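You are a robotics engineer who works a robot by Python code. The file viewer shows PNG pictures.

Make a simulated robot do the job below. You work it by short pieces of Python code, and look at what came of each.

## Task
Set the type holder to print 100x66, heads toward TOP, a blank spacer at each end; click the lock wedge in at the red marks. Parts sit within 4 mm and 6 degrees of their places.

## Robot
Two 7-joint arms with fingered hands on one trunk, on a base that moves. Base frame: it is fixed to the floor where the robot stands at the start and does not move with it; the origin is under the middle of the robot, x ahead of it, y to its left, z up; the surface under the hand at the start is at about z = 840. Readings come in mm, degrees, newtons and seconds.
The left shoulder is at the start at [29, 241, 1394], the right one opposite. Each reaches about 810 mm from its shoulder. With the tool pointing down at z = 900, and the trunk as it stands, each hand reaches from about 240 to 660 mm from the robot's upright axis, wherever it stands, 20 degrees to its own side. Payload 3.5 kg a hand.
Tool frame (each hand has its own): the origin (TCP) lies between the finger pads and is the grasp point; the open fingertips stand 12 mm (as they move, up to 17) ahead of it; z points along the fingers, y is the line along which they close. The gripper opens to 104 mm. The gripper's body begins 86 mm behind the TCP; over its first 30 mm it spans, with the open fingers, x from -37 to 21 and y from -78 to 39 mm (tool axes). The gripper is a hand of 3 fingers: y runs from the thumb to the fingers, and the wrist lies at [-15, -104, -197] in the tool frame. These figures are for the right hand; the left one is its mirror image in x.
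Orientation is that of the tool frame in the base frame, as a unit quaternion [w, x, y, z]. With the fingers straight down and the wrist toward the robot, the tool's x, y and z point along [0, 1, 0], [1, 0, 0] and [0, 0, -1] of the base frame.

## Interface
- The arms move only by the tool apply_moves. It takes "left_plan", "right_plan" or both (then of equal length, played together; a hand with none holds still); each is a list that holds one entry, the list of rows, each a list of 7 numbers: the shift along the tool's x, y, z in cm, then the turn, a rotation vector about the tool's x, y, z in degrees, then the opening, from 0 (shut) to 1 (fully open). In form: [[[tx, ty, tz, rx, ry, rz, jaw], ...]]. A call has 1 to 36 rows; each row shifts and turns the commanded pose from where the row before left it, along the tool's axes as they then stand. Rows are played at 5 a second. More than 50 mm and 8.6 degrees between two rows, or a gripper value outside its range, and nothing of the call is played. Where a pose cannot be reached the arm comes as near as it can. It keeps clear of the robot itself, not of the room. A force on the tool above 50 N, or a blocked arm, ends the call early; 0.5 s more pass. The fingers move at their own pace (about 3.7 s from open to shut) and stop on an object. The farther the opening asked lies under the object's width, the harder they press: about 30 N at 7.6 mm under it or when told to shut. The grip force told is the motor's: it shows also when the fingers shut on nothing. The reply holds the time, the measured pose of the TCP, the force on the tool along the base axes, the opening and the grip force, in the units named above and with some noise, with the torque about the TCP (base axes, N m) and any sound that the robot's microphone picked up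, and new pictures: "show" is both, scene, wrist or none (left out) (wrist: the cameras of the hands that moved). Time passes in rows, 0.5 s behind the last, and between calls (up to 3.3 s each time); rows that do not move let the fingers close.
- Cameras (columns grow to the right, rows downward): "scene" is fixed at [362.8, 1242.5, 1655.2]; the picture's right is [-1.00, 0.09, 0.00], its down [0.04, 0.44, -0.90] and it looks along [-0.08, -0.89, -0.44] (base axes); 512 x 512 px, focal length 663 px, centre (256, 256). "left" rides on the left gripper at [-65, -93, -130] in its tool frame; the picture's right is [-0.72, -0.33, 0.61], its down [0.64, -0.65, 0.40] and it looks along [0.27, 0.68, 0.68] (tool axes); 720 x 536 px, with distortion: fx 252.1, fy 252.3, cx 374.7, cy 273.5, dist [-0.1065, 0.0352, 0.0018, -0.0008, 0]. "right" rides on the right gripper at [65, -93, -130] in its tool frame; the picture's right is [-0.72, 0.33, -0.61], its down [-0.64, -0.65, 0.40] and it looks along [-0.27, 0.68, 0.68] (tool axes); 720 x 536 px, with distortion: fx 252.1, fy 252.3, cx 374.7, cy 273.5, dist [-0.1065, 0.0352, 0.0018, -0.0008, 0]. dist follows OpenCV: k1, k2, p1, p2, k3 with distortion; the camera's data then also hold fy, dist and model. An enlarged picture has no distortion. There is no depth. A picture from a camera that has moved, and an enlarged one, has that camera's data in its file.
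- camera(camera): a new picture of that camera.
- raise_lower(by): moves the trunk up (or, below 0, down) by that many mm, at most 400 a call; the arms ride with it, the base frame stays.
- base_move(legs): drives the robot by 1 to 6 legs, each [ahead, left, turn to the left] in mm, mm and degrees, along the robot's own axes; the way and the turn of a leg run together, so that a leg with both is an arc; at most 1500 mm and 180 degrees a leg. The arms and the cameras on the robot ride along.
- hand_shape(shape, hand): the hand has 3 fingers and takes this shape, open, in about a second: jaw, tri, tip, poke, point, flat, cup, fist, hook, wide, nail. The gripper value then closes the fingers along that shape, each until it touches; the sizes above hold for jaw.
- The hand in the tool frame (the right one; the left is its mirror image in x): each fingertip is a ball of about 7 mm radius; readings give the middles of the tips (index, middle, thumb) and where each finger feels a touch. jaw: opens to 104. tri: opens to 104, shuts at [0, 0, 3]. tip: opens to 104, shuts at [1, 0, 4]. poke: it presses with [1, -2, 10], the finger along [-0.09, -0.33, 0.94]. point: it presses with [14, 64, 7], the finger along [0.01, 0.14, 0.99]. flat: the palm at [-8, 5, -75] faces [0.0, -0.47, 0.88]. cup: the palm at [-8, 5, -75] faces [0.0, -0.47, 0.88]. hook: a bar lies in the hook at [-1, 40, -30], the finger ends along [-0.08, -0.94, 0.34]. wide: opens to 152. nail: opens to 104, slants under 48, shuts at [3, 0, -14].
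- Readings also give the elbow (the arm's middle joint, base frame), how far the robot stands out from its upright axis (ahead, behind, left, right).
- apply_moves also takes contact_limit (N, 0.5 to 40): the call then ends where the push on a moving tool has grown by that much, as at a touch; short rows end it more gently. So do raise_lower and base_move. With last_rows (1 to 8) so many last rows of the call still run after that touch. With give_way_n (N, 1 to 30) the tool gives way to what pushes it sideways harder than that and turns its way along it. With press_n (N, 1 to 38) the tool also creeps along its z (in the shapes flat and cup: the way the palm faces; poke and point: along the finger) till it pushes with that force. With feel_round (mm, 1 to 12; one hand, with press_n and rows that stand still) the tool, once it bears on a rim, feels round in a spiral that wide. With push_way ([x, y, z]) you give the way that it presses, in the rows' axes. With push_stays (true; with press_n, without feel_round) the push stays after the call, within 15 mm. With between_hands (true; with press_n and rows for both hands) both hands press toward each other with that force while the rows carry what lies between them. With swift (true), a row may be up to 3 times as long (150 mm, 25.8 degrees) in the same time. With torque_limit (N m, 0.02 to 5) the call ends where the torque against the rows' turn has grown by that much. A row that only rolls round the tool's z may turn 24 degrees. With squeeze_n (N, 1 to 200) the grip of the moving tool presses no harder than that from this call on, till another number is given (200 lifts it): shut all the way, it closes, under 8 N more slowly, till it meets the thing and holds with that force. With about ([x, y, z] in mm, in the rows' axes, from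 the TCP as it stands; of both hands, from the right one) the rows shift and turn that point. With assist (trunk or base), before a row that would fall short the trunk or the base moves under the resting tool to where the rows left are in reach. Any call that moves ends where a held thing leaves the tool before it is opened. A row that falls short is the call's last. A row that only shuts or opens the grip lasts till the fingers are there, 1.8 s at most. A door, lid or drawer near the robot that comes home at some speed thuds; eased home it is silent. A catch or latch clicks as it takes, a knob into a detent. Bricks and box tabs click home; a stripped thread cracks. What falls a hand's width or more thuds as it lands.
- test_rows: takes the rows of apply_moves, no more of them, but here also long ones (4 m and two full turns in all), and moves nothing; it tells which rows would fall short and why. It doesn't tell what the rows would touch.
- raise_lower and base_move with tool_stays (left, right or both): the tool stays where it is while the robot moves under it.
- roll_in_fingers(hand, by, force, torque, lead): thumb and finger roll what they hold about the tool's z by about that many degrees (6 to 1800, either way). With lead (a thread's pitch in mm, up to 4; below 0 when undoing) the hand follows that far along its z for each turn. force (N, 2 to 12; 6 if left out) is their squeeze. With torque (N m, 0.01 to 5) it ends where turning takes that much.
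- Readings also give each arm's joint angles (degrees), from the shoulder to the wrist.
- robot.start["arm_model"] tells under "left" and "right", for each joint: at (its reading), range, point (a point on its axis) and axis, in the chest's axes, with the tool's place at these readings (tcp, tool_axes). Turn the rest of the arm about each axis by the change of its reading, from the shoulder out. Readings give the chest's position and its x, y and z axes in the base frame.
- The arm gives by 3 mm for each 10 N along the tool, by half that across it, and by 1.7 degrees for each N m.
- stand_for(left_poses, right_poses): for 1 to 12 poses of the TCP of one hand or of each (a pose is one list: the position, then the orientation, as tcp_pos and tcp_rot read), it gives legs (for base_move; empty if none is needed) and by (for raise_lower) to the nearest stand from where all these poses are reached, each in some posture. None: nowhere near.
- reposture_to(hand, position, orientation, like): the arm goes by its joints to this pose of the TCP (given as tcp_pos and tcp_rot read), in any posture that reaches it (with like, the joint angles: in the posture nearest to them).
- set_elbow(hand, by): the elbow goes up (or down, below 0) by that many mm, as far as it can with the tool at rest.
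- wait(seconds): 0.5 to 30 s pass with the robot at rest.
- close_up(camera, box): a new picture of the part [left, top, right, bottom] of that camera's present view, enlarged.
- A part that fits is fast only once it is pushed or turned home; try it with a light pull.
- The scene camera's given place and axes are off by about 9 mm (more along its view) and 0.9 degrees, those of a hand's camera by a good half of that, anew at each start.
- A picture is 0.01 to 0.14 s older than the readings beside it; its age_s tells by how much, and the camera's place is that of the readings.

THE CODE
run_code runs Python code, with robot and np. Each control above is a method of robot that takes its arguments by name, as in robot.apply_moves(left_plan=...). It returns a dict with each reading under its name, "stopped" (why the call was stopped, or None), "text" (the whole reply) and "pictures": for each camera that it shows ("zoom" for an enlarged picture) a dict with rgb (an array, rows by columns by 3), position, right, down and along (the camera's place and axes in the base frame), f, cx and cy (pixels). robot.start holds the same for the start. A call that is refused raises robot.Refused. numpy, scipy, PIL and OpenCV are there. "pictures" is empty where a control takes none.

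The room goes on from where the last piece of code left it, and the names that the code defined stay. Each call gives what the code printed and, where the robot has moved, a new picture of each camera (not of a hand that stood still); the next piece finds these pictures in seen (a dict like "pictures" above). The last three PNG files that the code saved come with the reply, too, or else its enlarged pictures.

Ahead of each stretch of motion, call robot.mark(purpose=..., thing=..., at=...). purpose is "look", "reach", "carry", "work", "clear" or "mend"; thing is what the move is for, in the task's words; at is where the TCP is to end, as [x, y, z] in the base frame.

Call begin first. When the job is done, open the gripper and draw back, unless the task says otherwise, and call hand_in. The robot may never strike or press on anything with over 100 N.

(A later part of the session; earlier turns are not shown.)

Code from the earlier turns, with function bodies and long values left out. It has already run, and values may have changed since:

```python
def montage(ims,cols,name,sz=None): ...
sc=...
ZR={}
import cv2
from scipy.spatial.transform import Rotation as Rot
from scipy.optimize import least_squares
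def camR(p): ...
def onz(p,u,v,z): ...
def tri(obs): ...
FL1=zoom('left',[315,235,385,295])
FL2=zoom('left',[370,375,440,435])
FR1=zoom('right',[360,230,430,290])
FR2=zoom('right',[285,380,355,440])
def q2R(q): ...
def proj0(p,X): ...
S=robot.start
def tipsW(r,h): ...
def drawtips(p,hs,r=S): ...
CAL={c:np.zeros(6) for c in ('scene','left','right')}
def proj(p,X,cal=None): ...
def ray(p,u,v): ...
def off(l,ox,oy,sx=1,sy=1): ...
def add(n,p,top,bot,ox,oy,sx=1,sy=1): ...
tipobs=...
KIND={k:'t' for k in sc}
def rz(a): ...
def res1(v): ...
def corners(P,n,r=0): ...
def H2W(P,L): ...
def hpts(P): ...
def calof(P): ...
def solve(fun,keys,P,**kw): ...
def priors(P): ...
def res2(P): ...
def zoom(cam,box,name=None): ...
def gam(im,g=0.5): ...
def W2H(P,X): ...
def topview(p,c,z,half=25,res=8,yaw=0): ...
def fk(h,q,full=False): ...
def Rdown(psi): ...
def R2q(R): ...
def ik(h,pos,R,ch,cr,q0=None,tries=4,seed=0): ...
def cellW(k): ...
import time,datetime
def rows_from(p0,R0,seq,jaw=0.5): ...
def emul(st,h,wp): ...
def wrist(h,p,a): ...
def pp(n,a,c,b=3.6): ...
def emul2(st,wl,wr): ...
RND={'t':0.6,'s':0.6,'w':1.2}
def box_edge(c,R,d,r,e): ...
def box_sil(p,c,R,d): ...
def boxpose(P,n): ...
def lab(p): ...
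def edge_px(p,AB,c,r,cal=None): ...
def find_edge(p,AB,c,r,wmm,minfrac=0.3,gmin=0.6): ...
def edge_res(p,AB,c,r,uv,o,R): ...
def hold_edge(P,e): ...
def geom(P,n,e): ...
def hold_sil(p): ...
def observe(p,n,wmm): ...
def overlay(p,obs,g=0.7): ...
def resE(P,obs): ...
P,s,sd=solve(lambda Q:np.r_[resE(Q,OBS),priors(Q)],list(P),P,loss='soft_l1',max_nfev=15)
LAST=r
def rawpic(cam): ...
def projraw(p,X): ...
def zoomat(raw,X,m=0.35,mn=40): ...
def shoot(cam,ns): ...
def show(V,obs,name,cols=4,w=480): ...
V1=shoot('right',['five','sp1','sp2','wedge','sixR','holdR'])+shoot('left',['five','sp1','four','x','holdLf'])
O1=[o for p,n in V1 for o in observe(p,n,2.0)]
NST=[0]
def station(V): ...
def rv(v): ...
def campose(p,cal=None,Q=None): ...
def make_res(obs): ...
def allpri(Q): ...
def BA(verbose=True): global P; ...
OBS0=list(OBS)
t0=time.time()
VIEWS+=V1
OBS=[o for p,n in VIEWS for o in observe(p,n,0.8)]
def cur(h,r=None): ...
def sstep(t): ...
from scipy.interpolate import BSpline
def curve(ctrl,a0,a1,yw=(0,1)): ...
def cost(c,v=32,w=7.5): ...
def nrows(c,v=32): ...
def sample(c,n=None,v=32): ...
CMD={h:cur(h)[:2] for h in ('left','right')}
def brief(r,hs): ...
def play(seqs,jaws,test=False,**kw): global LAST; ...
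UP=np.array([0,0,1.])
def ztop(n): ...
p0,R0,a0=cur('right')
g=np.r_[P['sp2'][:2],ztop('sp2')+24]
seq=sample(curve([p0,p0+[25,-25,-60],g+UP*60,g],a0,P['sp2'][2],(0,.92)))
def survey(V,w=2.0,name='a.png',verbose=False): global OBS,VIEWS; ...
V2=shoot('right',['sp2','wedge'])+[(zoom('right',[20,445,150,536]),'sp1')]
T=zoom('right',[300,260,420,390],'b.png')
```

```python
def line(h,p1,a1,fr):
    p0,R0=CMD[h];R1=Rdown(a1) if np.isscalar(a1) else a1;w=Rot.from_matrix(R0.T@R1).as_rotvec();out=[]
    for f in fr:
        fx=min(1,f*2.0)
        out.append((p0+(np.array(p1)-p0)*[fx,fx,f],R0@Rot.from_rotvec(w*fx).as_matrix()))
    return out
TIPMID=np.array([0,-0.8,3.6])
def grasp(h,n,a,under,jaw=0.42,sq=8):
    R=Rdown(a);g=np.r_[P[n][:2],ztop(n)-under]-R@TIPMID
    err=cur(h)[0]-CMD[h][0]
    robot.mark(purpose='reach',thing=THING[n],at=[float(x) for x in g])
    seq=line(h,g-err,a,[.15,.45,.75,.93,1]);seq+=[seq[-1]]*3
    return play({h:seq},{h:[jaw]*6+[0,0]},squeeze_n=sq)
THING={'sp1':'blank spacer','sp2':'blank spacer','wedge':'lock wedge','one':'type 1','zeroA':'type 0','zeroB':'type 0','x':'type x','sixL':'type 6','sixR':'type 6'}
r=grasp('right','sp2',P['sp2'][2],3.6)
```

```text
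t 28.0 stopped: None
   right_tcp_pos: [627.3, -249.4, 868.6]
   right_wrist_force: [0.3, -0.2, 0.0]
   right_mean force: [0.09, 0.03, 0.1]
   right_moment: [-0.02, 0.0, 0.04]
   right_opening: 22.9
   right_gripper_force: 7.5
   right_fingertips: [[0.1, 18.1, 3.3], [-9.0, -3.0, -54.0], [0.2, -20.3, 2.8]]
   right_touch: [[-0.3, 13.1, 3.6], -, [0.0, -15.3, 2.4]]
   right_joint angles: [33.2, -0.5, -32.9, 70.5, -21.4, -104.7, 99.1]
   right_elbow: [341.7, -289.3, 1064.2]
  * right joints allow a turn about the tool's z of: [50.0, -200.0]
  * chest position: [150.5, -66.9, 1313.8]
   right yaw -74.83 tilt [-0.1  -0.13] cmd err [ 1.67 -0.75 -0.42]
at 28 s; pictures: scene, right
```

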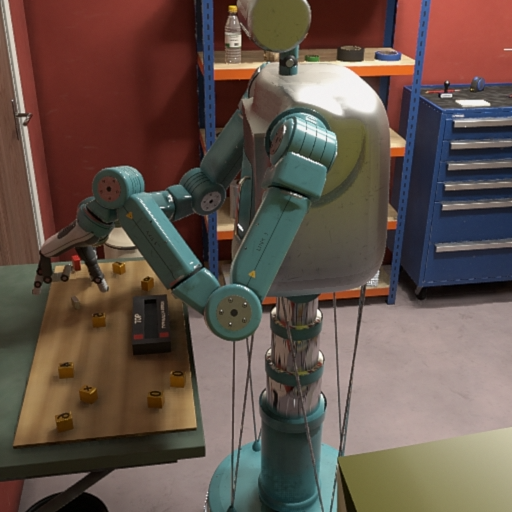

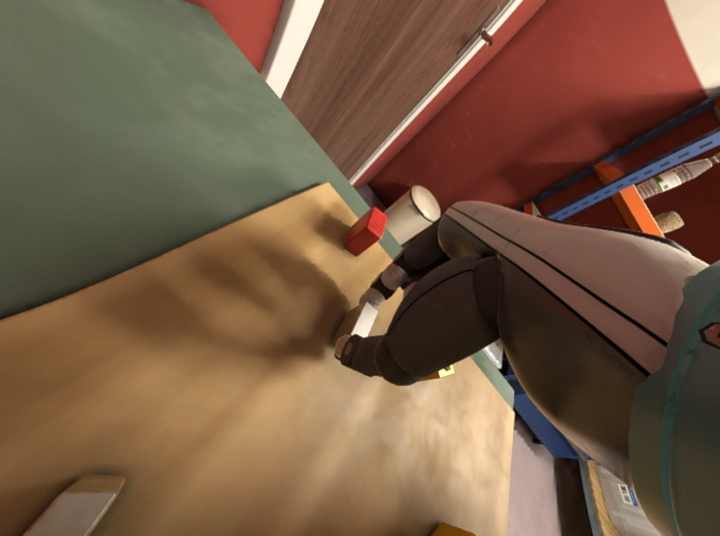

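```python
TC={}
for h in ('left','right'):
    p=S['pictures'][h];Rt=q2R(S[h+'_tcp_rot']);TC[h]=(Rt.T@(p['position']-np.array(S[h+'_tcp_pos'])),Rt.T@camR(p))
print(TC['right'][0],TC['left'][0])
def toolpose(p):
    t,R=TC[p['cam']];Rt=camR(p)@R.T;return np.array(p['position'])-Rt@t,Rt
def boxcorn(c,R,d): return np.array([[a,b,e] for a in(-.5,.5) for b in(-.5,.5) for e in(-.5,.5)])*d@R.T+c
def fitbox(pics,n,c0,R0,sig=(1,1,.7,3,3,3),ws=(2,1,.5),skip=(),name='a.png',extra=()):
    d=P['dim_'+KIND[n]];r=RND[KIND[n]];v=np.zeros(6)
    po=lambda v:(c0+R0@v[:3],R0@rv(v[3:]))
    for w in ws:
        c,R=po(v);ob=[]
        for i,p in enumerate(pics):
            for e in box_sil(p,c,R,d):
                if (i,e) in skip: continue
                f=find_edge(p,box_edge(c,R,d,r,e),c,r,w,gmin=0.3)
                if f: ob.append((i,e,f[0]))
        cps=[campose(p) for p in pics]
        def F(v):
            c,R=po(v);return np.r_[np.concatenate([edge_res(pics[i],box_edge(c,R,d,r,e),c,r,uv,*cps[i]) for i,e,uv in ob])/.1,v/sig]
        s=least_squares(F,v,loss='soft_l1');v=s.x
    c,R=po(v);ims=[]
    for i,p in enumerate(pics):
        im=gam(p['rgb'],.65).copy()
        for e in box_sil(p,c,R,d):
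            a,_,_=edge_px(p,box_edge(c,R,d,r,e),c,r);cv2.line(im,tuple(int(x) for x in a[0]),tuple(int(x) for x in a[1]),(0,255,0),1)
            cv2.putText(im,str(e),tuple(int(x) for x in a.mean(0)),0,.5,(0,255,255),1)
        for j,e,uv in ob:
            if j==i:
                for u in uv: cv2.circle(im,tuple(int(x) for x in u),3,(0,0,255),-1)
        ims.append(im)
    if name: montage(ims+list(extra),2,name)
    print('fit',n,'dv',v,'sd',np.sqrt(np.diag(np.linalg.inv(s.jac.T@s.jac))),'res',[(i,e,round(float(np.abs(x).max()*.1),2)) for (i,e,_),x in zip(ob,s.fun[:-6].reshape(-1,2))])
    return c,R
def eul(R): return np.degrees(Rot.from_matrix(R).as_rotvec())
raw=rawpic('right');c0,R0,d=boxpose(P,'sp2');pz=zoomat(raw,boxcorn(c0,R0,d),0.2)
c,R=fitbox([pz],'sp2',c0,R0)
tp,tR=toolpose(pz);print('tool from cam',tp,cur('right')[0])
INH={'right':(tR.T@(c-tp),tR.T@R)};print(INH['right'][0],eul(Rdown(0)@INH['right'][1]))
```

```text
[  63.58  -92.28 -129.18] [ -64.63  -92.41 -130.1 ]
fit sp2 dv [ 1.4  -0.93  0.96 -0.18  0.77 -0.98] sd [0.38 0.23 0.49 0.44 1.15 0.47] res [(0, 0, 0.02), (0, 2, 0.02), (0, 7, 0.17), (0, 9, 0.04), (0, 10, 0.01)]
tool from cam [ 627.03 -247.66  870.39] [ 627.3 -249.4  868.6]
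[-1.99  1.48 11.14] [-0.11  0.83 -1.15]
at 31 s; pictures: a.png
```

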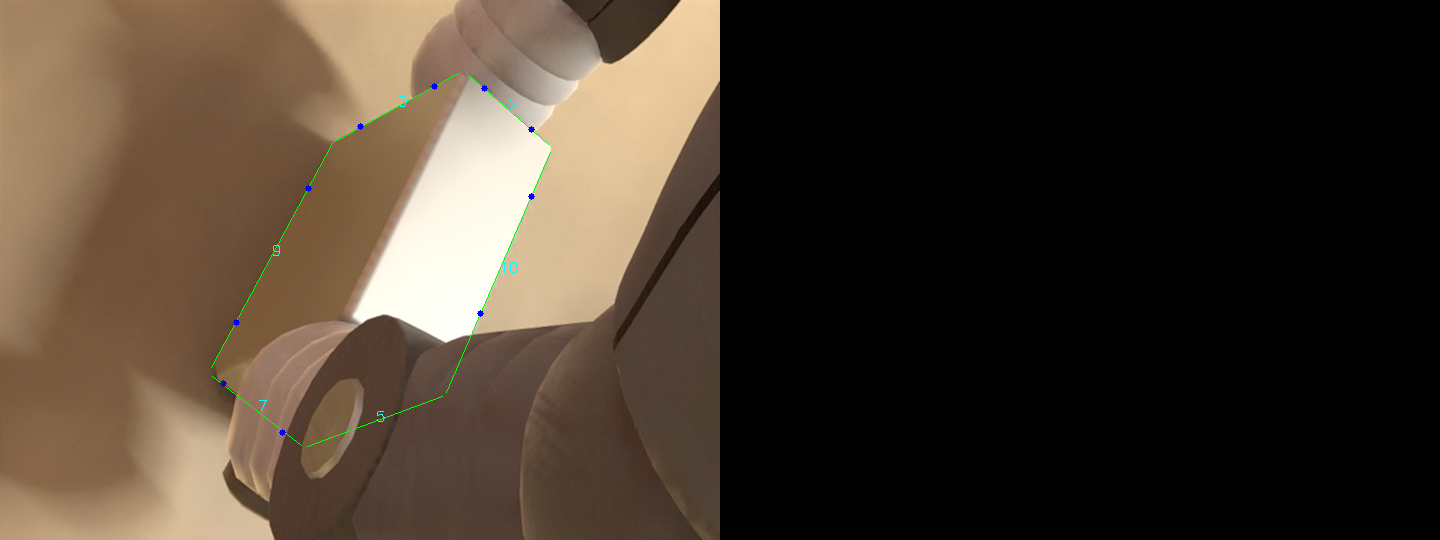

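```python
Rm=(Rdown(0).T@camR(S['pictures']['right']));M=np.diag([-1,1,1.]);Rl=Rdown(0).T@camR(S['pictures']['left'])
Rr=Rot.from_matrix([Rm,M@Rl@M]).mean().as_matrix()
TC={'right':(np.array([64.6,-93,-130.2]),Rr),'left':(np.array([-64.6,-93,-130.2]),M@Rr@M)}
def cur(h,r=None):
    p,R=toolpose(rawpic(h));return p,R,np.degrees(np.arctan2(R[1,1],R[0,1]))
print('start',toolpose(ZR['x'])[0],S['right_tcp_pos'],'st1',toolpose(V1[0][0])[0],'st2',toolpose(V2[0][0])[0],'now',toolpose(pz)[0],cur('right'),CMD['right'][0])
rr=robot.camera(camera='right');print(rr.keys(),rr['text'])
V3=shoot('right',['wedge'])+[(zoom('right',[10,460,140,536]),'sp1')]
for p,n in V3:
    oo=observe(p,n,2.0);print(n,make_res(oo)(P)*.15)
    fitbox([p],n,*boxpose(P,n)[:2],sig=(2,2,.01,.01,.01,2),name=None)
c,R=fitbox([pz],'sp2',c0,R0,sig=(2,2,.01,.01,.01,2),name=None)
tp,tR=toolpose(pz);print(tR.T@(c-tp))
```

```text
start [ 445.08 -127.35 1165.96] [444.2, -126.2, 1166.8] st1 [ 573.11 -194.58 1086.75] st2 [ 626.33 -247.44  893.51] now [ 626.15 -248.82  869.56] (array([ 626.14, -248.82,  869.56]), array([[ 0.97,  0.26, -0.  ],
       [ 0.26, -0.97, -0.  ],
       [-0.  ,  0.  , -1.  ]]), np.float64(-74.85141936503985)) [ 625.63 -248.65  869.02]
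dict_keys(['stopped', 'text', 'taken', 'pictures']) taken
wedge [-0.57 -0.54  0.9   0.92  0.21  0.24 -0.78 -0.84 -0.85 -0.92  0.95  1.02]
fit wedge dv [ 1.41 -0.99  0.    0.    0.   -0.25] sd [0.13 0.05 0.01 0.01 0.01 0.28] res [(0, 0, 0.06), (0, 2, 0.12), (0, 5, 0.06), (0, 7, 0.14), (0, 9, 0.01), (0, 10, 0.12)]
sp1 [-0.98 -0.99  0.81  0.79  0.21  0.19 -0.41 -0.41  0.85  0.85]
fit sp1 dv [ 0.14 -0.71  0.   -0.   -0.   -0.62] sd [0.09 0.19 0.01 0.01 0.01 1.  ] res [(0, 0, 0.26), (0, 1, 0.06), (0, 3, 0.1), (0, 8, 0.4), (0, 10, 0.09)]
fit sp2 dv [ 2.04 -1.36  0.    0.    0.   -0.54] sd [0.09 0.05 0.01 0.01 0.01 0.35] res [(0, 0, 0.05), (0, 2, 0.14), (0, 7, 0.14), (0, 9, 0.03), (0, 10, 0.04)]
[-1.26  1.22 11.27]
at 35 s; pictures: 142_zoom.png, 143_zoom.png
```

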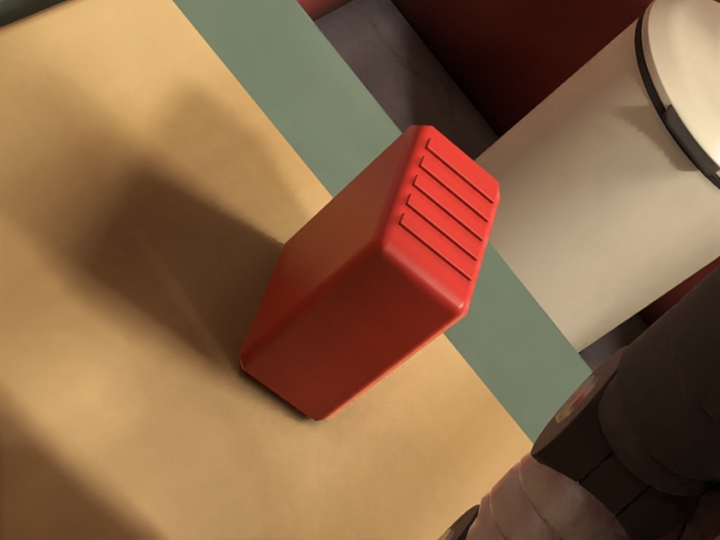

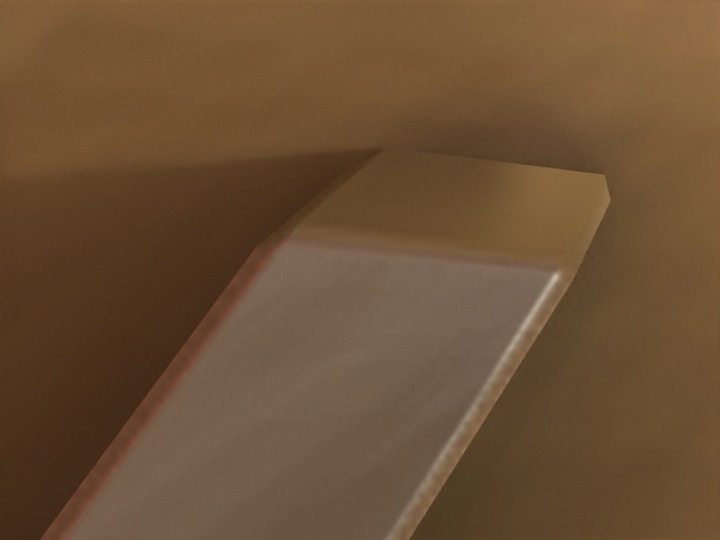

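```python
STN={'st1right':('right',np.array([573.1,-194.1,1086.5]),q2R([-0.001,0.707,0.707,0]),V1[0][0],np.array([573.1,-194.1,1086.5])),
     'st1left':('left',*CMD['left'],V1[6][0],CMD['left'][0]),
     'st2right':('right',np.array([625.6,-247.9,893.9])-[0.59,-0.16,-0.05],Rdown(-74.98),V2[0][0],np.array([625.6,-247.9,893.9]))}
P['offleft']=np.zeros(6);P['offright']=np.zeros(6);PIV=np.array([520,0,900.])
def c2w(h,p,R,Q=None):
    o=(Q or P)['off'+h];Z=rv(o[3:]);return PIV+Z@(p-PIV)+o[:3],Z@R
def w2c(h,p,R):
    o=P['off'+h];Z=rv(o[3:]).T;return PIV+Z@(p-o[:3]-PIV),Z@R
def sttool(st,Q=None):
    Q=Q or P;h,_,_,p,_=STN[st];t,R=TC[h]
    if '_R' not in p: p['_R']=camR(p)
    Rt=rv(Q[st][3:])@p['_R']@R.T;return p['position']+Q[st][:3]-Rt@t,Rt
def station(V):
    NST[0]+=1
    for p,n in V:
        h=p['cam'];p['st']=None if h=='scene' else 'st%d%s'%(NST[0],h)
        if p['st']: P[p['st']]=np.zeros(6);STN[p['st']]=(h,*CMD[h],p,np.array(LAST[h+'_tcp_pos']));CURST[h]=p['st']
CURST={}
def allpri(Q):
    r=[priors(Q),Q['odo']/[1,1,.1],Q['offleft']/[1,1,1,.2,.2,.2],Q['offright']/[1,1,1,.2,.2,.2]]+[Q[k]/[.55,.55,.55,.1,.1,.1] for k in Q if k.startswith('st')]
    for st,(h,pc,Rc,pic,rd) in STN.items():
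        p,R=sttool(st,Q);p2,R2=c2w(h,pc,Rc,Q);E=R@R2.T
        r+=[(p-p2)/.25,np.degrees([E[2,1],E[0,2],E[1,0]])/.07,(p-rd)/.55]
    return np.concatenate(r)
# fingertip points for the hand cameras are tied to the tool, not to the noisy TCP reading
def tw(p,h,i): t,R=toolpose(p);return t+R@(np.array([[6,58.6,3.4],[-11,58.8,4.1],[.3,-59.4,2.4]][i])*[1 if h=='right' else -1,1,1])
tipobs=tipobs[:3]+[(FL1,tw(FL1,'left',0),(437,250),.5),(FL1,tw(FL1,'left',1),(316,369),.5),(FL2,tw(FL2,'left',2),(413,320),.8),
        (FR1,tw(FR1,'right',0),(230,275),.5),(FR1,tw(FR1,'right',1),(356,399),.5),(FR2,tw(FR2,'right',2),(336,320),.8)]
T0={k:v for k,v in T.items() if k!='st'};t_,R_=toolpose(T0);tipobs.append((T0,t_+R_@[0.1,28.7,3.6],(414.5,128.5),.5))
survey(V3,name='a.png')
for k in P:
    if k.startswith('st'): print(k,P[k])
print(np.array(priors(P)))
pz['st']=V3[0][0]['st']
c,R=fitbox([pz],'sp2',*boxpose(P,'sp2')[:2],sig=(2,2,.01,1,1,2),name=None)
tp,tR=sttool(pz['st']);INH['right']=(tR.T@(c-tp),tR.T@R);print(tp,INH['right'][0],eul(Rdown(0)@INH['right'][1]))
```

```text
right wedge [-0.57 -0.54  0.9   0.92  0.21  0.24 -0.78 -0.84 -0.85 -0.92  0.95  1.02]
right sp1 [-0.98 -0.99  0.81  0.79  0.21  0.19 -0.41 -0.41  0.85  0.85]
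cal_scene [  8.52  -1.66 -16.65  -0.43   0.39  -0.31] [1.64 0.62 1.67 0.02 0.06 0.04]
cal_left [ 4.58  0.51  0.5  -0.12 -0.18 -0.5 ] [0.45 0.44 0.6  0.09 0.09 0.08]
cal_right [ 2.66  1.6   8.78 -0.39  0.6  -0.31] [0.37 0.34 0.42 0.08 0.07 0.07]
z0 [848.72] [0.49]
dim_t [27.56 19.56 25.48] [0.04 0.04 0.06]
dim_s [27.71 11.7  21.33] [0.07 0.05 0.09]
dim_w [26.73 15.48 33.29] [0.15 0.07 0.13]
hold [466.45 -10.48   3.73 876.38] [0.34 0.38 0.07 0.48]
hdim [ 79.67 199.48  17.91  36.1   65.01  81.22] [0.11 0.24 0.04 0.05 0.09 0.11]
odo [-0.9  -0.37 -0.01] [0.57 0.65 0.06]
offleft [ 0.26  0.02  0.3   0.01 -0.01  0.04] [0.54 0.47 0.45 0.08 0.1  0.09]
offright [ 0.17 -0.28 -0.31 -0.04 -0.02  0.1 ] [0.38 0.31 0.33 0.06 0.06 0.07]
med 0.05455291528251468
sp1 [ 647.74 -117.36  -63.75]
wedge [ 673.19 -309.79  -65.77]
st3right [-0.02 -0.11 -0.42  0.1  -0.08 -0.04]
st0left [ 0.1  -0.63 -0.22 -0.02  0.06 -0.01]
st0right [-0.36  0.42 -0.02  0.06 -0.02  0.05]
st1right [ 0.28  0.41 -0.38  0.02  0.01 -0.01]
st1left [ 0.03 -0.11  0.22 -0.02 -0.14 -0.03]
st2right [-0.46 -0.56  0.34  0.02  0.03  0.04]
st3right [-0.02 -0.11 -0.42  0.1  -0.08 -0.04]
[ 0.47 -0.04 -0.49  0.67  0.78 -0.64  0.27  1.23  0.1   0.89 -0.45 -0.86  0.25  0.44  0.34  0.37  0.65 -1.04  1.19  0.2   1.42 -0.28 -1.85 -0.72  0.65 -0.52
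  1.39  0.15  0.1  -0.38 -0.56 -1.52  0.8   0.48  1.77 -1.17  1.83 -0.94]
fit sp2 dv [ 1.08 -0.35  0.   -0.12  0.39 -0.83] sd [0.07 0.05 0.01 0.35 0.81 0.39] res [(0, 0, 0.01), (0, 2, 0.04), (0, 7, 0.1), (0, 9, 0.01), (0, 10, 0.03)]
[ 626.23 -248.67  868.91] [-1.12 -0.02  9.52] [-0.09  0.45 -1.07]
at 35 s; pictures: a.png
```

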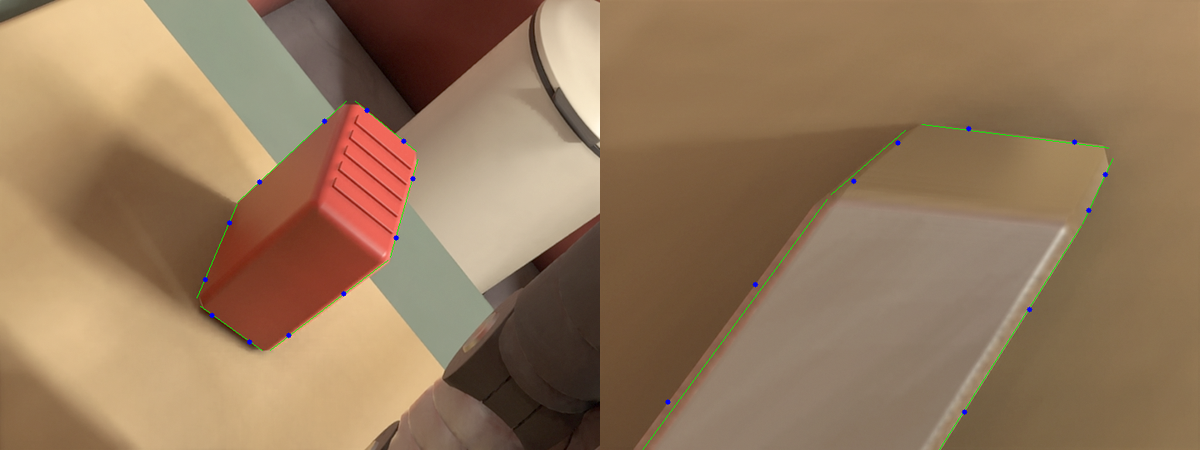

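```python
cell={'spA':-74.95,'one':-58.8,'z1':-38.7,'z2':-18.6,'x':1.5,'s1':21.6,'s2':41.7,'spB':57.9,'wedge':73.1}
def yawof(R): return np.degrees(np.arctan2(R[1,1],R[0,1]))
def now(h):
    p,R=c2w(h,*CMD[h]);return p,R,yawof(R)
def brief(r,hs):
    print('t',r.get('clock'),'stopped:',r['stopped'])
    for l in r['text'].split('\n'):
        if any(l.startswith(h+'_') for h in hs) and not any(k in l for k in('_shape','_tcp_rot')): print('  ',l)
        elif not l.startswith(('left_','right_','clock','trunk','robot x','stands','chest axes')): print('  *',l)
    for h in hs:
        R=q2R(r[h+'_tcp_rot']);print('  ',h,'yaw %.2f'%yawof(R),'tilt',np.degrees(R[:2,2]),'read-cmd',r[h+'_tcp_pos']-now(h)[0])
def play(seqs,jaws,test=False,**kw):
    global LAST
    seqs={h:[w2c(h,*x) for x in s] for h,s in seqs.items()}
    pl={h+'_plan':[rows_from(*CMD[h],s,jaws[h])] for h,s in seqs.items()}
    t=robot.test_rows(**pl)['text']
    if test or not t.startswith('every row'):
        print(t);return None
    r=robot.apply_moves(**pl,**kw);LAST=r
    for h,s in seqs.items(): CMD[h]=s[-1]
    brief(r,list(seqs))
    if r['stopped'] or 'press_n' in kw or 'give_way_n' in kw:
        for h in seqs: CMD[h]=w2c(h,(cur(h)[0]+r[h+'_tcp_pos'])/2,now(h)[1])
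    return r
def line(h,p1,a1,fr,lead=2.0):
    p0,R0,_=now(h);R1=Rdown(a1) if np.isscalar(a1) else a1;w=Rot.from_matrix(R0.T@R1).as_rotvec();out=[]
    for f in fr:
        fx=min(1,f*lead);out.append((p0+(np.array(p1)-p0)*[fx,fx,f],R0@Rot.from_rotvec(w*fx).as_matrix()))
    return out
TIPMID=np.array([0,-0.9,3.2])
def grasp(h,n,a,under,jaw=0.42,sq=8):
    R=Rdown(a);g=np.r_[P[n][:2],ztop(n)-under]-R@TIPMID
    robot.mark(purpose='reach',thing=THING[n],at=[float(x) for x in g])
    seq=line(h,g,a,[.15,.45,.75,.93,1]);seq+=[seq[-1]]*2
    return play({h:seq},{h:[jaw]*5+[0,0]},squeeze_n=sq)
def toolfor(h,n,yc,zb):
    # upright tool pose that puts the held part at slot coordinate yc with its foot zb above the holder top
    t,Ri=INH[h];Rp=Rdown(0)@Ri;da=(np.degrees(np.arctan2(Rp[1,0],Rp[0,0]))+90)%180-90
    a=P['hold'][2]-da;c=H2W(P,[0,yc,zb+P['dim_'+KIND[n]][2]/2])[0]
    return c-Rdown(a)@t,a
fl=lambda v:[float(x) for x in v]
p0,R0,a0=now('right');g,a=toolfor('right','sp2',cell['spA']+1.0,4)
seq=sample(curve([p0,p0+UP*45,p0*.8+g*.2+UP*70,p0*.2+g*.8+UP*50,g+UP*30,g],a0,a,(.1,.9)),v=28);print(len(seq),g,a,max(s[0][2] for s in seq))
robot.mark(purpose='carry',thing='blank spacer',at=fl(g-UP*14))
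r=play({'right':seq},{'right':0})
```

```text
17 [471.19 -83.15 900.57] 4.803398520253708 943.3771329886287
t 39.8 stopped: None
   right_tcp_pos: [471.0, -82.6, 901.2]
   right_wrist_force: [-0.1, 0.3, 0.0]
   right_moment: [0.01, -0.01, 0.01]
   right_opening: 22.3
   right_gripper_force: 7.6
   right_fingertips: [[0.1, 18.1, 3.3], [-8.7, -2.3, -58.2], [0.2, -20.3, 2.8]]
   right_touch: [[-0.1, 13.6, 4.6], -, [0.4, -13.7, 2.4]]
   right_joint angles: [19.7, 14.4, -63.7, 116.4, -11.2, -91.9, 59.2]
   right_elbow: [266.5, -357.8, 1030.6]
  * right joints allow a turn about the tool's z of: [40.0, -250.0]
  * chest position: [150.5, -67.0, 1313.4]
   right yaw 4.62 tilt [ 0.25 -0.07] read-cmd [-0.19  0.55  0.63]
at 40 s; pictures: scene, right
```

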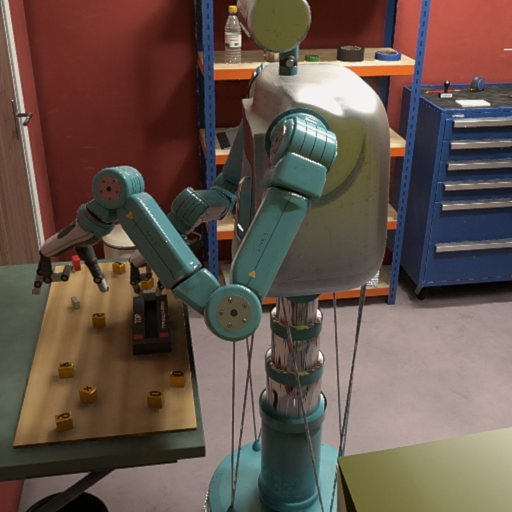

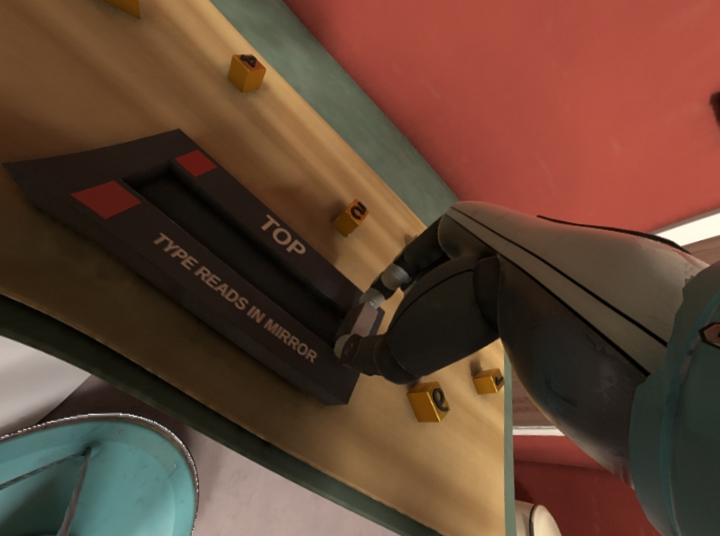

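```python
V4=shoot('right',['holdL','holdR','five','four','sixR','one'])
survey(V4,w=1.5,name='b.png')
def heldpose(h,n,skip=(),others=('scene',),**kw):
    tp,tR=sttool(CURST[h]);t,Ri=INH[h];c0,R0=tp+tR@t,tR@Ri;d=P['dim_'+KIND[n]];pics=[]
    for cam in (h,)+tuple(others):
        p=zoomat(rawpic(cam),boxcorn(c0,R0,d),0.3,mn=30);p['st']=CURST.get(cam);pics.append(p)
    return refit(h,n,pics,skip,**kw)
def refit(h,n,pics,skip=(),**kw):
    tp,tR=sttool(CURST[h]);t,Ri=INH[h];c0,R0=tp+tR@t,tR@Ri;d=P['dim_'+KIND[n]]
    c,R=fitbox(pics,n,c0,R0,skip=skip,**kw)
    print('in hand',tR.T@(c-tp),eul(Rdown(0)@tR.T@R),'was',t)
    print('holder frame: centre',W2H(P,c)[0],'foot',W2H(P,c-R[:,2]*d[2]/2)[0],'rot',eul(rz(-P['hold'][2])@R))
    return c,R,pics
c,R,pics=heldpose('right','sp2')
```

```text
right hold [ 0.14  0.13 -0.94 -0.91 -1.01 -1.03 -0.45 -0.45  1.14  1.13  0.43  0.38 -1.12 -1.1  -0.5  -0.51  1.13  1.1   0.46  0.44]
right hold [-1.19 -1.41 -1.47 -1.45]
right five [ 0.33  0.74 -0.98 -0.96 -0.77 -0.77  1.27  1.3   0.76  0.4  -1.09 -1.09]
right four [-1.19 -1.21 -1.28 -1.05  1.12  1.13  1.19  1.18 -0.28 -0.26 -0.04 -0.03]
right sixR [-0.24 -0.24  0.71  0.72  0.47  0.46 -0.89 -0.92]
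right one [-0.41 -0.41 -1.37 -1.43  0.58  0.61  1.33  1.33  0.47  0.45 -0.58 -0.56]
cal_scene [  7.87  -1.29 -17.93  -0.43   0.43  -0.29] [1.52 0.59 1.48 0.02 0.06 0.04]
cal_left [ 4.35  0.7   0.58 -0.09 -0.15 -0.47] [0.44 0.42 0.6  0.09 0.09 0.08]
cal_right [ 2.82  1.68  8.85 -0.42  0.59 -0.28] [0.31 0.3  0.37 0.07 0.06 0.06]
z0 [848.51] [0.44]
dim_t [27.58 19.57 25.5 ] [0.04 0.04 0.05]
dim_s [27.73 11.71 21.35] [0.07 0.05 0.09]
dim_w [26.72 15.49 33.33] [0.15 0.07 0.12]
hold [466.26 -10.2    3.68 876.2 ] [0.3  0.31 0.07 0.43]
hdim [ 79.68 199.62  17.92  36.13  65.09  81.31] [0.1  0.21 0.03 0.05 0.08 0.09]
odo [-1.05 -0.03 -0.01] [0.56 0.65 0.06]
offleft [ 0.27  0.15  0.33  0.01 -0.02  0.05] [0.53 0.47 0.45 0.08 0.1  0.09]
offright [ 0.22 -0.16 -0.4  -0.04 -0.06  0.07] [0.3  0.27 0.28 0.05 0.06 0.06]
med 0.05303442176397761
st4right [ 0.78 -0.72  1.13  0.    0.03  0.06]
five [582.94 -32.65   3.49]
one [ 561.5  -283.11  -36.1 ]
hold [466.26 -10.2    3.68 876.2 ]
four [626.31 150.51   3.66]
sixR [ 483.61 -193.4    59.06]
fit sp2 dv [ 0.5  -0.71 -0.25  0.72  1.51  0.53] sd [0.08 0.07 0.11 0.39 0.54 0.4 ] res [(0, 0, 0.04), (0, 2, 0.13), (0, 7, 0.23), (0, 9, 0.01), (0, 10, 0.05), (1, 0, 0.24), (1, 2, 0.22), (1, 5, 0.23), (1, 7, 0.13), (1, 9, 0.23), (1, 10, 0.34)]
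in hand [-1.84  0.47  9.77] [ 0.65  1.95 -0.54] was [-1.12 -0.02  9.52]
holder frame: centre [  0.78 -74.93  14.51] foot [  0.46 -74.82   3.84] rot [0.59 1.77 0.49]
at 49 s; pictures: b.png, a.png
```

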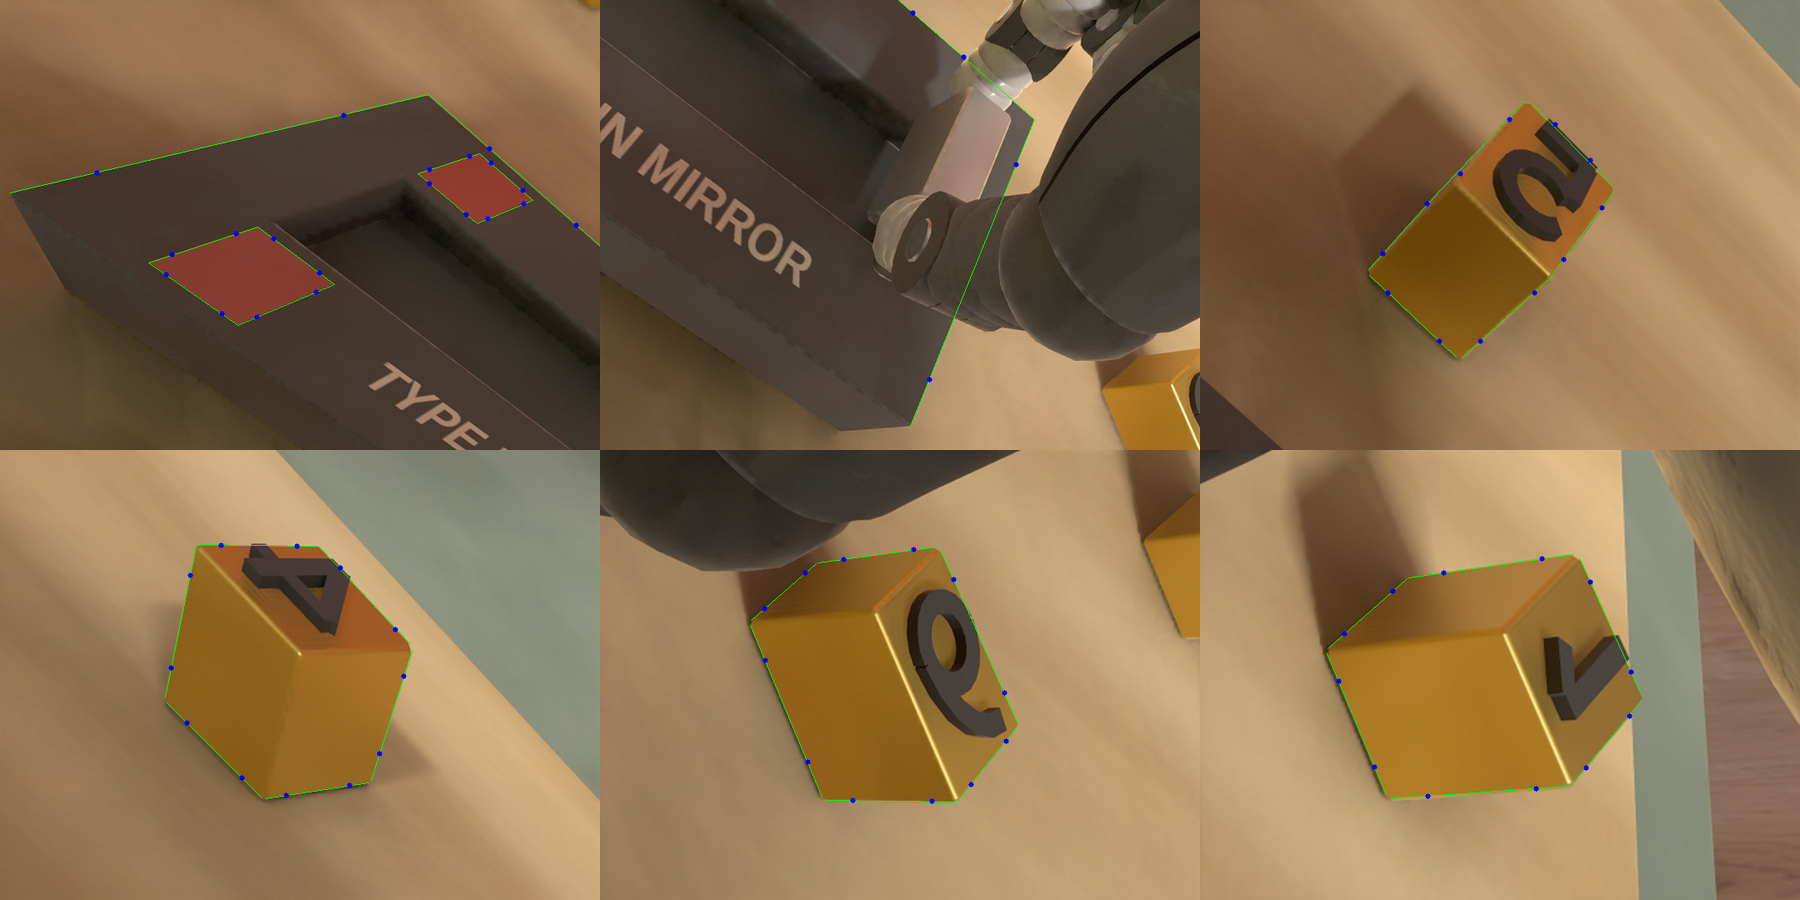

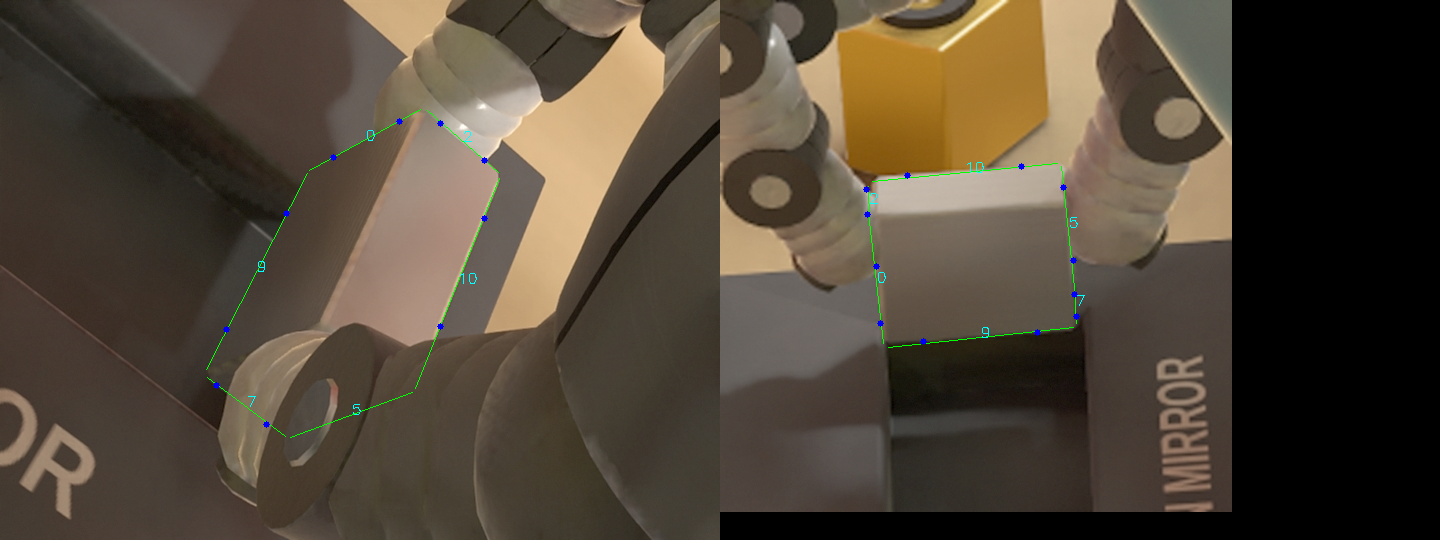

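```python
def insert(h,n,c,R,yc,zfoot=-11.6,minclear=10.9,gain=0.8,lim=5,yfree=0.5):
    d=P['dim_'+KIND[n]];p0,R0,_=now(h);foot=c-R[:,2]*d[2]/2;Hh=rz(P['hold'][2])
    if (Hh.T@R)[0,0]<0: R=R@rz(180)
    w=eul(Hh@R.T)*gain;f0=W2H(P,foot)[0]
    zt=sttool(CURST[h])[0][2]-foot[2]
    zf=max(zfoot,minclear-zt);seq=[]
    for z,fx,y in [(f0[2]-.6,.6,f0[1]*.5+(yc+yfree)*.5),(f0[2]*.5,1,yc+yfree),(0,1,yc+yfree),(-2.5,1,yc+yfree),(-5.5,1,yc+yfree/2),(zf+1.2,1,yc),(zf,1,yc),(zf,1,yc)]:
        Z=rv(w*fx);f=H2W(P,[f0[0]*(1-fx),y,z])[0];seq.append((f+Z@(p0-foot),Z@R0))
    print('foot to',zf,'tcp',seq[-1][0])
    robot.mark(purpose='carry',thing=THING[n],at=fl(seq[-1][0]))
    return play({h:seq},{h:0},contact_limit=lim)
r=insert('right','sp2',c,R,cell['spA'],yfree=0.4)
def peek(h,n,yc,name='a.png'):
    X=boxcorn(H2W(P,[0,yc,2])[0],rz(P['hold'][2]),P['dim_'+KIND[n]])
    ps=[zoomat(rawpic(cam),X,0.5) for cam in (h,'scene')];montage([gam(p['rgb'],.65) for p in ps],2,name);return ps
_=peek('right','sp2',cell['spA'])
```

```text
foot to -9.541701355245527 tcp [470.24 -83.03 887.03]
t 51.7 stopped: None
   right_tcp_pos: [470.3, -82.5, 889.9]
   right_wrist_force: [0.3, -0.1, 2.3]
   right_moment: [-0.02, 0.08, 0.0]
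   right_opening: 23.6
   right_gripper_force: 8.0
   right_fingertips: [[0.1, 18.1, 3.3], [-8.7, -2.3, -58.2], [-0.7, -19.9, 3.4]]
   right_touch: [[0.1, 13.7, 3.8], -, [-0.3, -15.7, 5.3]]
   right_joint angles: [19.5, 15.0, -65.5, 114.6, -13.0, -89.7, 61.8]
   right_elbow: [264.9, -359.6, 1033.1]
  * right joints allow a turn about the tool's z of: [40.0, -260.0]
  * chest position: [150.4, -67.0, 1314.0]
   right yaw 4.30 tilt [ 1.3  -0.11] read-cmd [0.06 0.53 2.87]
at 54 s; pictures: scene, right, a.png
```

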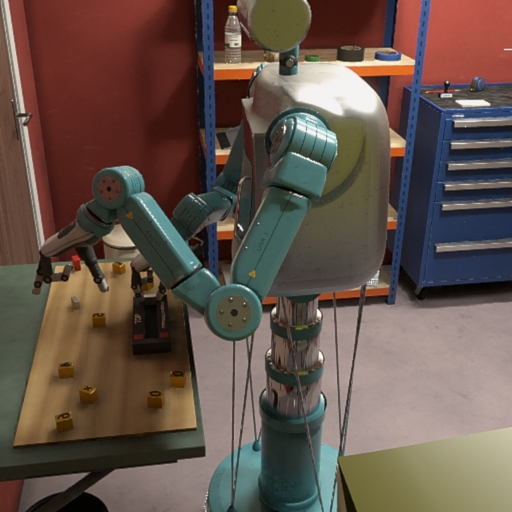

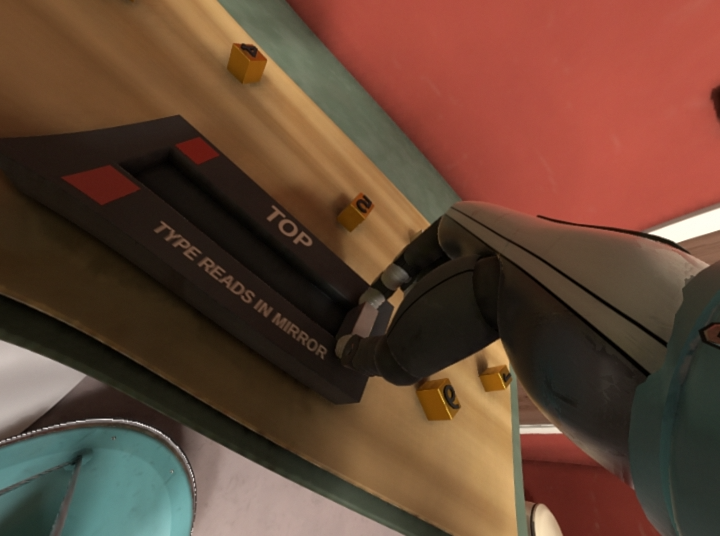

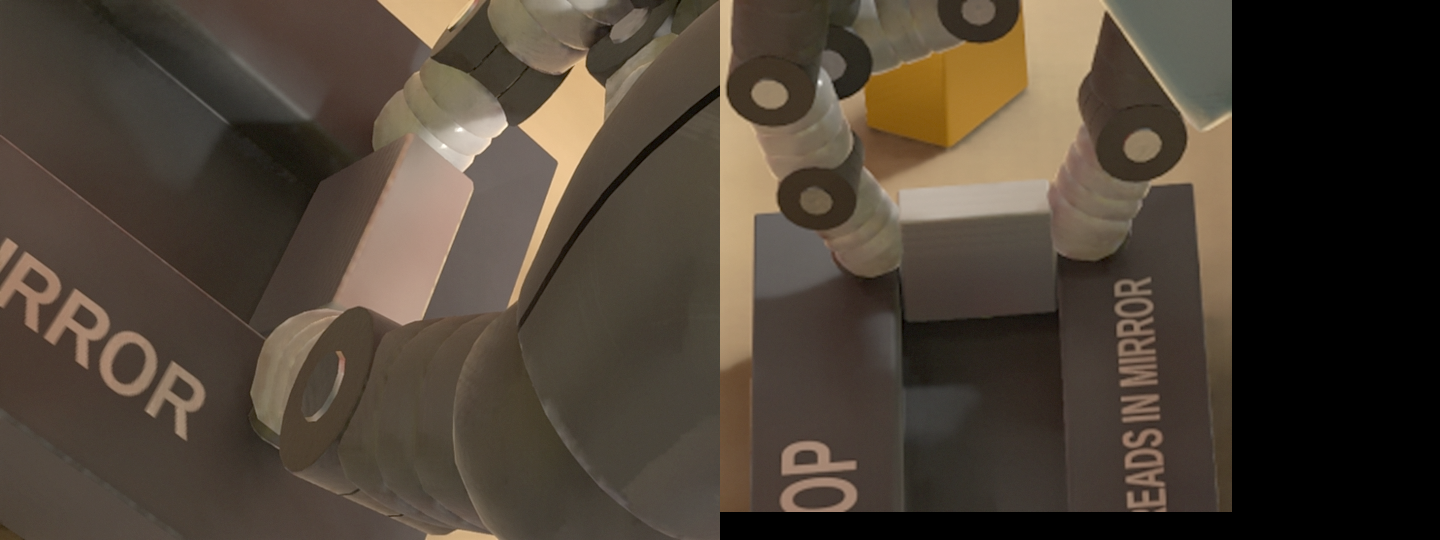

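```python
def locate(h,ns,w=2.5,name=None):
    # pose of the hand from fixed things alone; the map is left as it is
    global P
    V=shoot(h,ns);station(V);st=CURST[h]
    for ww in (w,1,.6):
        O=[o for p,n in V for o in observe(p,n,ww)];f=make_res(O)
        P,s,sd=solve(lambda Q:np.r_[f(Q),Q[st]/[.55,.55,.55,.1,.1,.1]],[st],P,loss='soft_l1')
    p,R=sttool(st);p2,R2,_=now(h)
    print('tool',p,'cam-given',toolpose(V[0][0])[0],'minus cmd',p-p2,eul(R@R2.T),'med',np.median(np.abs(f(P)))*.15,len(O))
    LOOSE.add(st)
    if name: show(V,O,name,cols=3,w=600)
    return p,R
LOOSE=set()
def allpri(Q):
    r=[priors(Q),Q['odo']/[1,1,.1],Q['offleft']/[1,1,1,.2,.2,.2],Q['offright']/[1,1,1,.2,.2,.2]]+[Q[k]/[.55,.55,.55,.1,.1,.1] for k in Q if k.startswith('st')]
    for st,(h,pc,Rc,pic,rd) in STN.items():
        if st in LOOSE: continue
        p,R=sttool(st,Q);p2,R2=c2w(h,pc,Rc,Q);E=R@R2.T
        r+=[(p-p2)/.3,np.degrees([E[2,1],E[0,2],E[1,0]])/.08,(p-rd)/.55]
    return np.concatenate(r)
locate('right',['holdL','holdR','five','sixR','one'])
INH['right']=(np.array([-1.84,.47,9.77]),INH['right'][1])
c,R,pics=heldpose('right','sp2')
```

```text
tool [470.19 -83.11 888.74] cam-given [469.79 -82.49 888.32] minus cmd [-0.05 -0.08  1.71] [ 0.26  0.36 -0.19] med 0.031002093601230078 30
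fit sp2 dv [0.24 0.04 0.21 0.73 1.34 0.16] sd [0.07 0.08 0.11 0.41 0.43 0.37] res [(0, 0, 0.04), (0, 2, 0.29), (0, 9, 0.08), (0, 10, 0.03), (1, 0, 0.33), (1, 2, 0.21), (1, 5, 0.28), (1, 7, 0.17), (1, 9, 0.09), (1, 10, 0.22)]
in hand [-1.8   0.71  9.56] [ 0.65  1.78 -0.92] was [-1.84  0.47  9.77]
holder frame: centre [  0.16 -74.84   3.  ] foot [  0.03 -74.76  -7.68] rot [ 0.44  0.68 -0.41]
at 61 s; pictures: a.png
```

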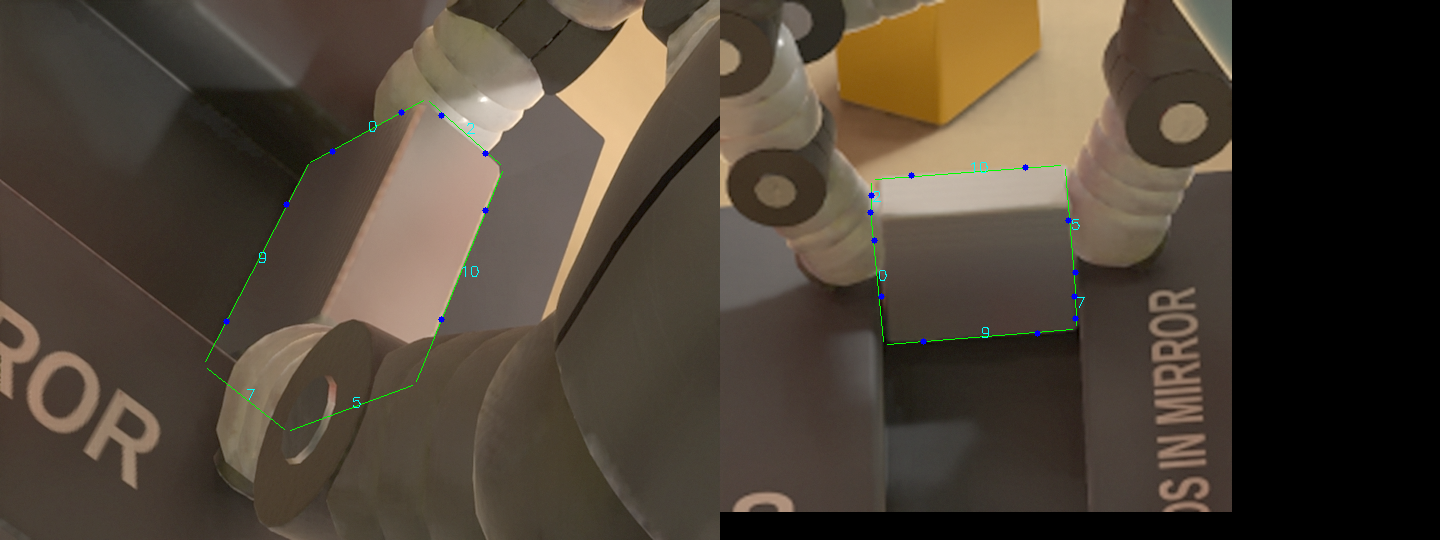

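```python
def blend(seq,R0,a0):
    w=eul(R0@Rdown(a0).T);return [(p,rv(w*(1-sstep((i-1)/5)))@R) for i,(p,R) in enumerate(seq)]
def hop(p0,g,a0,a1,top,yw=(.1,.92)):
    m=lambda f:np.r_[(p0*(1-f)+g*f)[:2],top]
    return curve([p0,p0+UP*max(25,(top-p0[2])*.75),m(.2),m(.8),g+UP*max(10,(top-g[2])*.7),g],a0,a1,yw)
def relrows(h,rise=0.5):
    p0,R0,a0=now(h);return [(p0+UP*rise*f,R0) for f in (.6,1,1)]
rel=relrows('right',1.6);p0,R0=rel[-1];a0=yawof(R0)
a1=P['one'][2]+180;g=np.r_[P['one'][:2],ztop('one')+26]
seq=rel+blend(sample(hop(p0,g,a0,a1,940)),R0,a0);print(len(seq))
robot.mark(purpose='clear',thing='blank spacer',at=fl(p0))
if play({'right':seq},{'right':0.42},test=True) is None: pass
r=play({'right':rel[:2]},{'right':0.38})
robot.mark(purpose='reach',thing='type 1',at=fl(g-UP*26))
r=play({'right':seq[3:]},{'right':0.42})
```

```text
27
every row is in reach
right fingertips at the last pose, as now bent (base frame): [[546.0, -272.0, 897.0], [569.0, -277.0, 959.0], [577.0, -295.0, 898.0]]
t 64.5 stopped: None
   right_tcp_pos: [470.1, -82.7, 889.4]
   right_wrist_force: [0.3, 0.0, 1.7]
   right_moment: [-0.02, 0.07, 0.01]
   right_opening: 40.2
   right_gripper_force: 0.1
   right_fingertips: [[0.5, 27.4, 4.4], [-8.4, -4.0, -46.4], [-0.1, -30.8, 3.6]]
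   right_touch: [-, -, [4.2, -34.9, 12.0]]
   right_joint angles: [19.5, 15.0, -65.4, 114.7, -12.8, -89.9, 61.6]
   right_elbow: [264.7, -358.6, 1030.9]
  * right joints allow a turn about the tool's z of: [40.0, -260.0]
  * chest position: [150.3, -67.0, 1314.0]
   right yaw 4.30 tilt [ 1.31 -0.28] read-cmd [-0.14  0.33  0.77]
t 70.4 stopped: None
   right_tcp_pos: [560.3, -282.3, 901.5]
   right_wrist_force: [-0.8, 0.1, -0.9]
   right_moment: [-0.01, 0.02, 0.0]
   right_opening: 42.9
   right_gripper_force: 0.1
   right_fingertips: [[-0.1, 29.1, 4.0], [-8.4, -4.0, -46.4], [0.1, -30.0, 3.6]]
   right_joint angles: [58.7, 29.7, -67.5, 60.2, 95.4, -96.1, -117.8]
   right_elbow: [402.0, -434.4, 1166.0]
  * right joints allow a turn about the tool's z of: [210.0, -80.0]
  * chest position: [150.4, -67.0, 1313.8]
   right yaw 143.64 tilt [-0.15  0.05] read-cmd [-1.2   0.81  1.49]
at 71 s; pictures: scene, right
```

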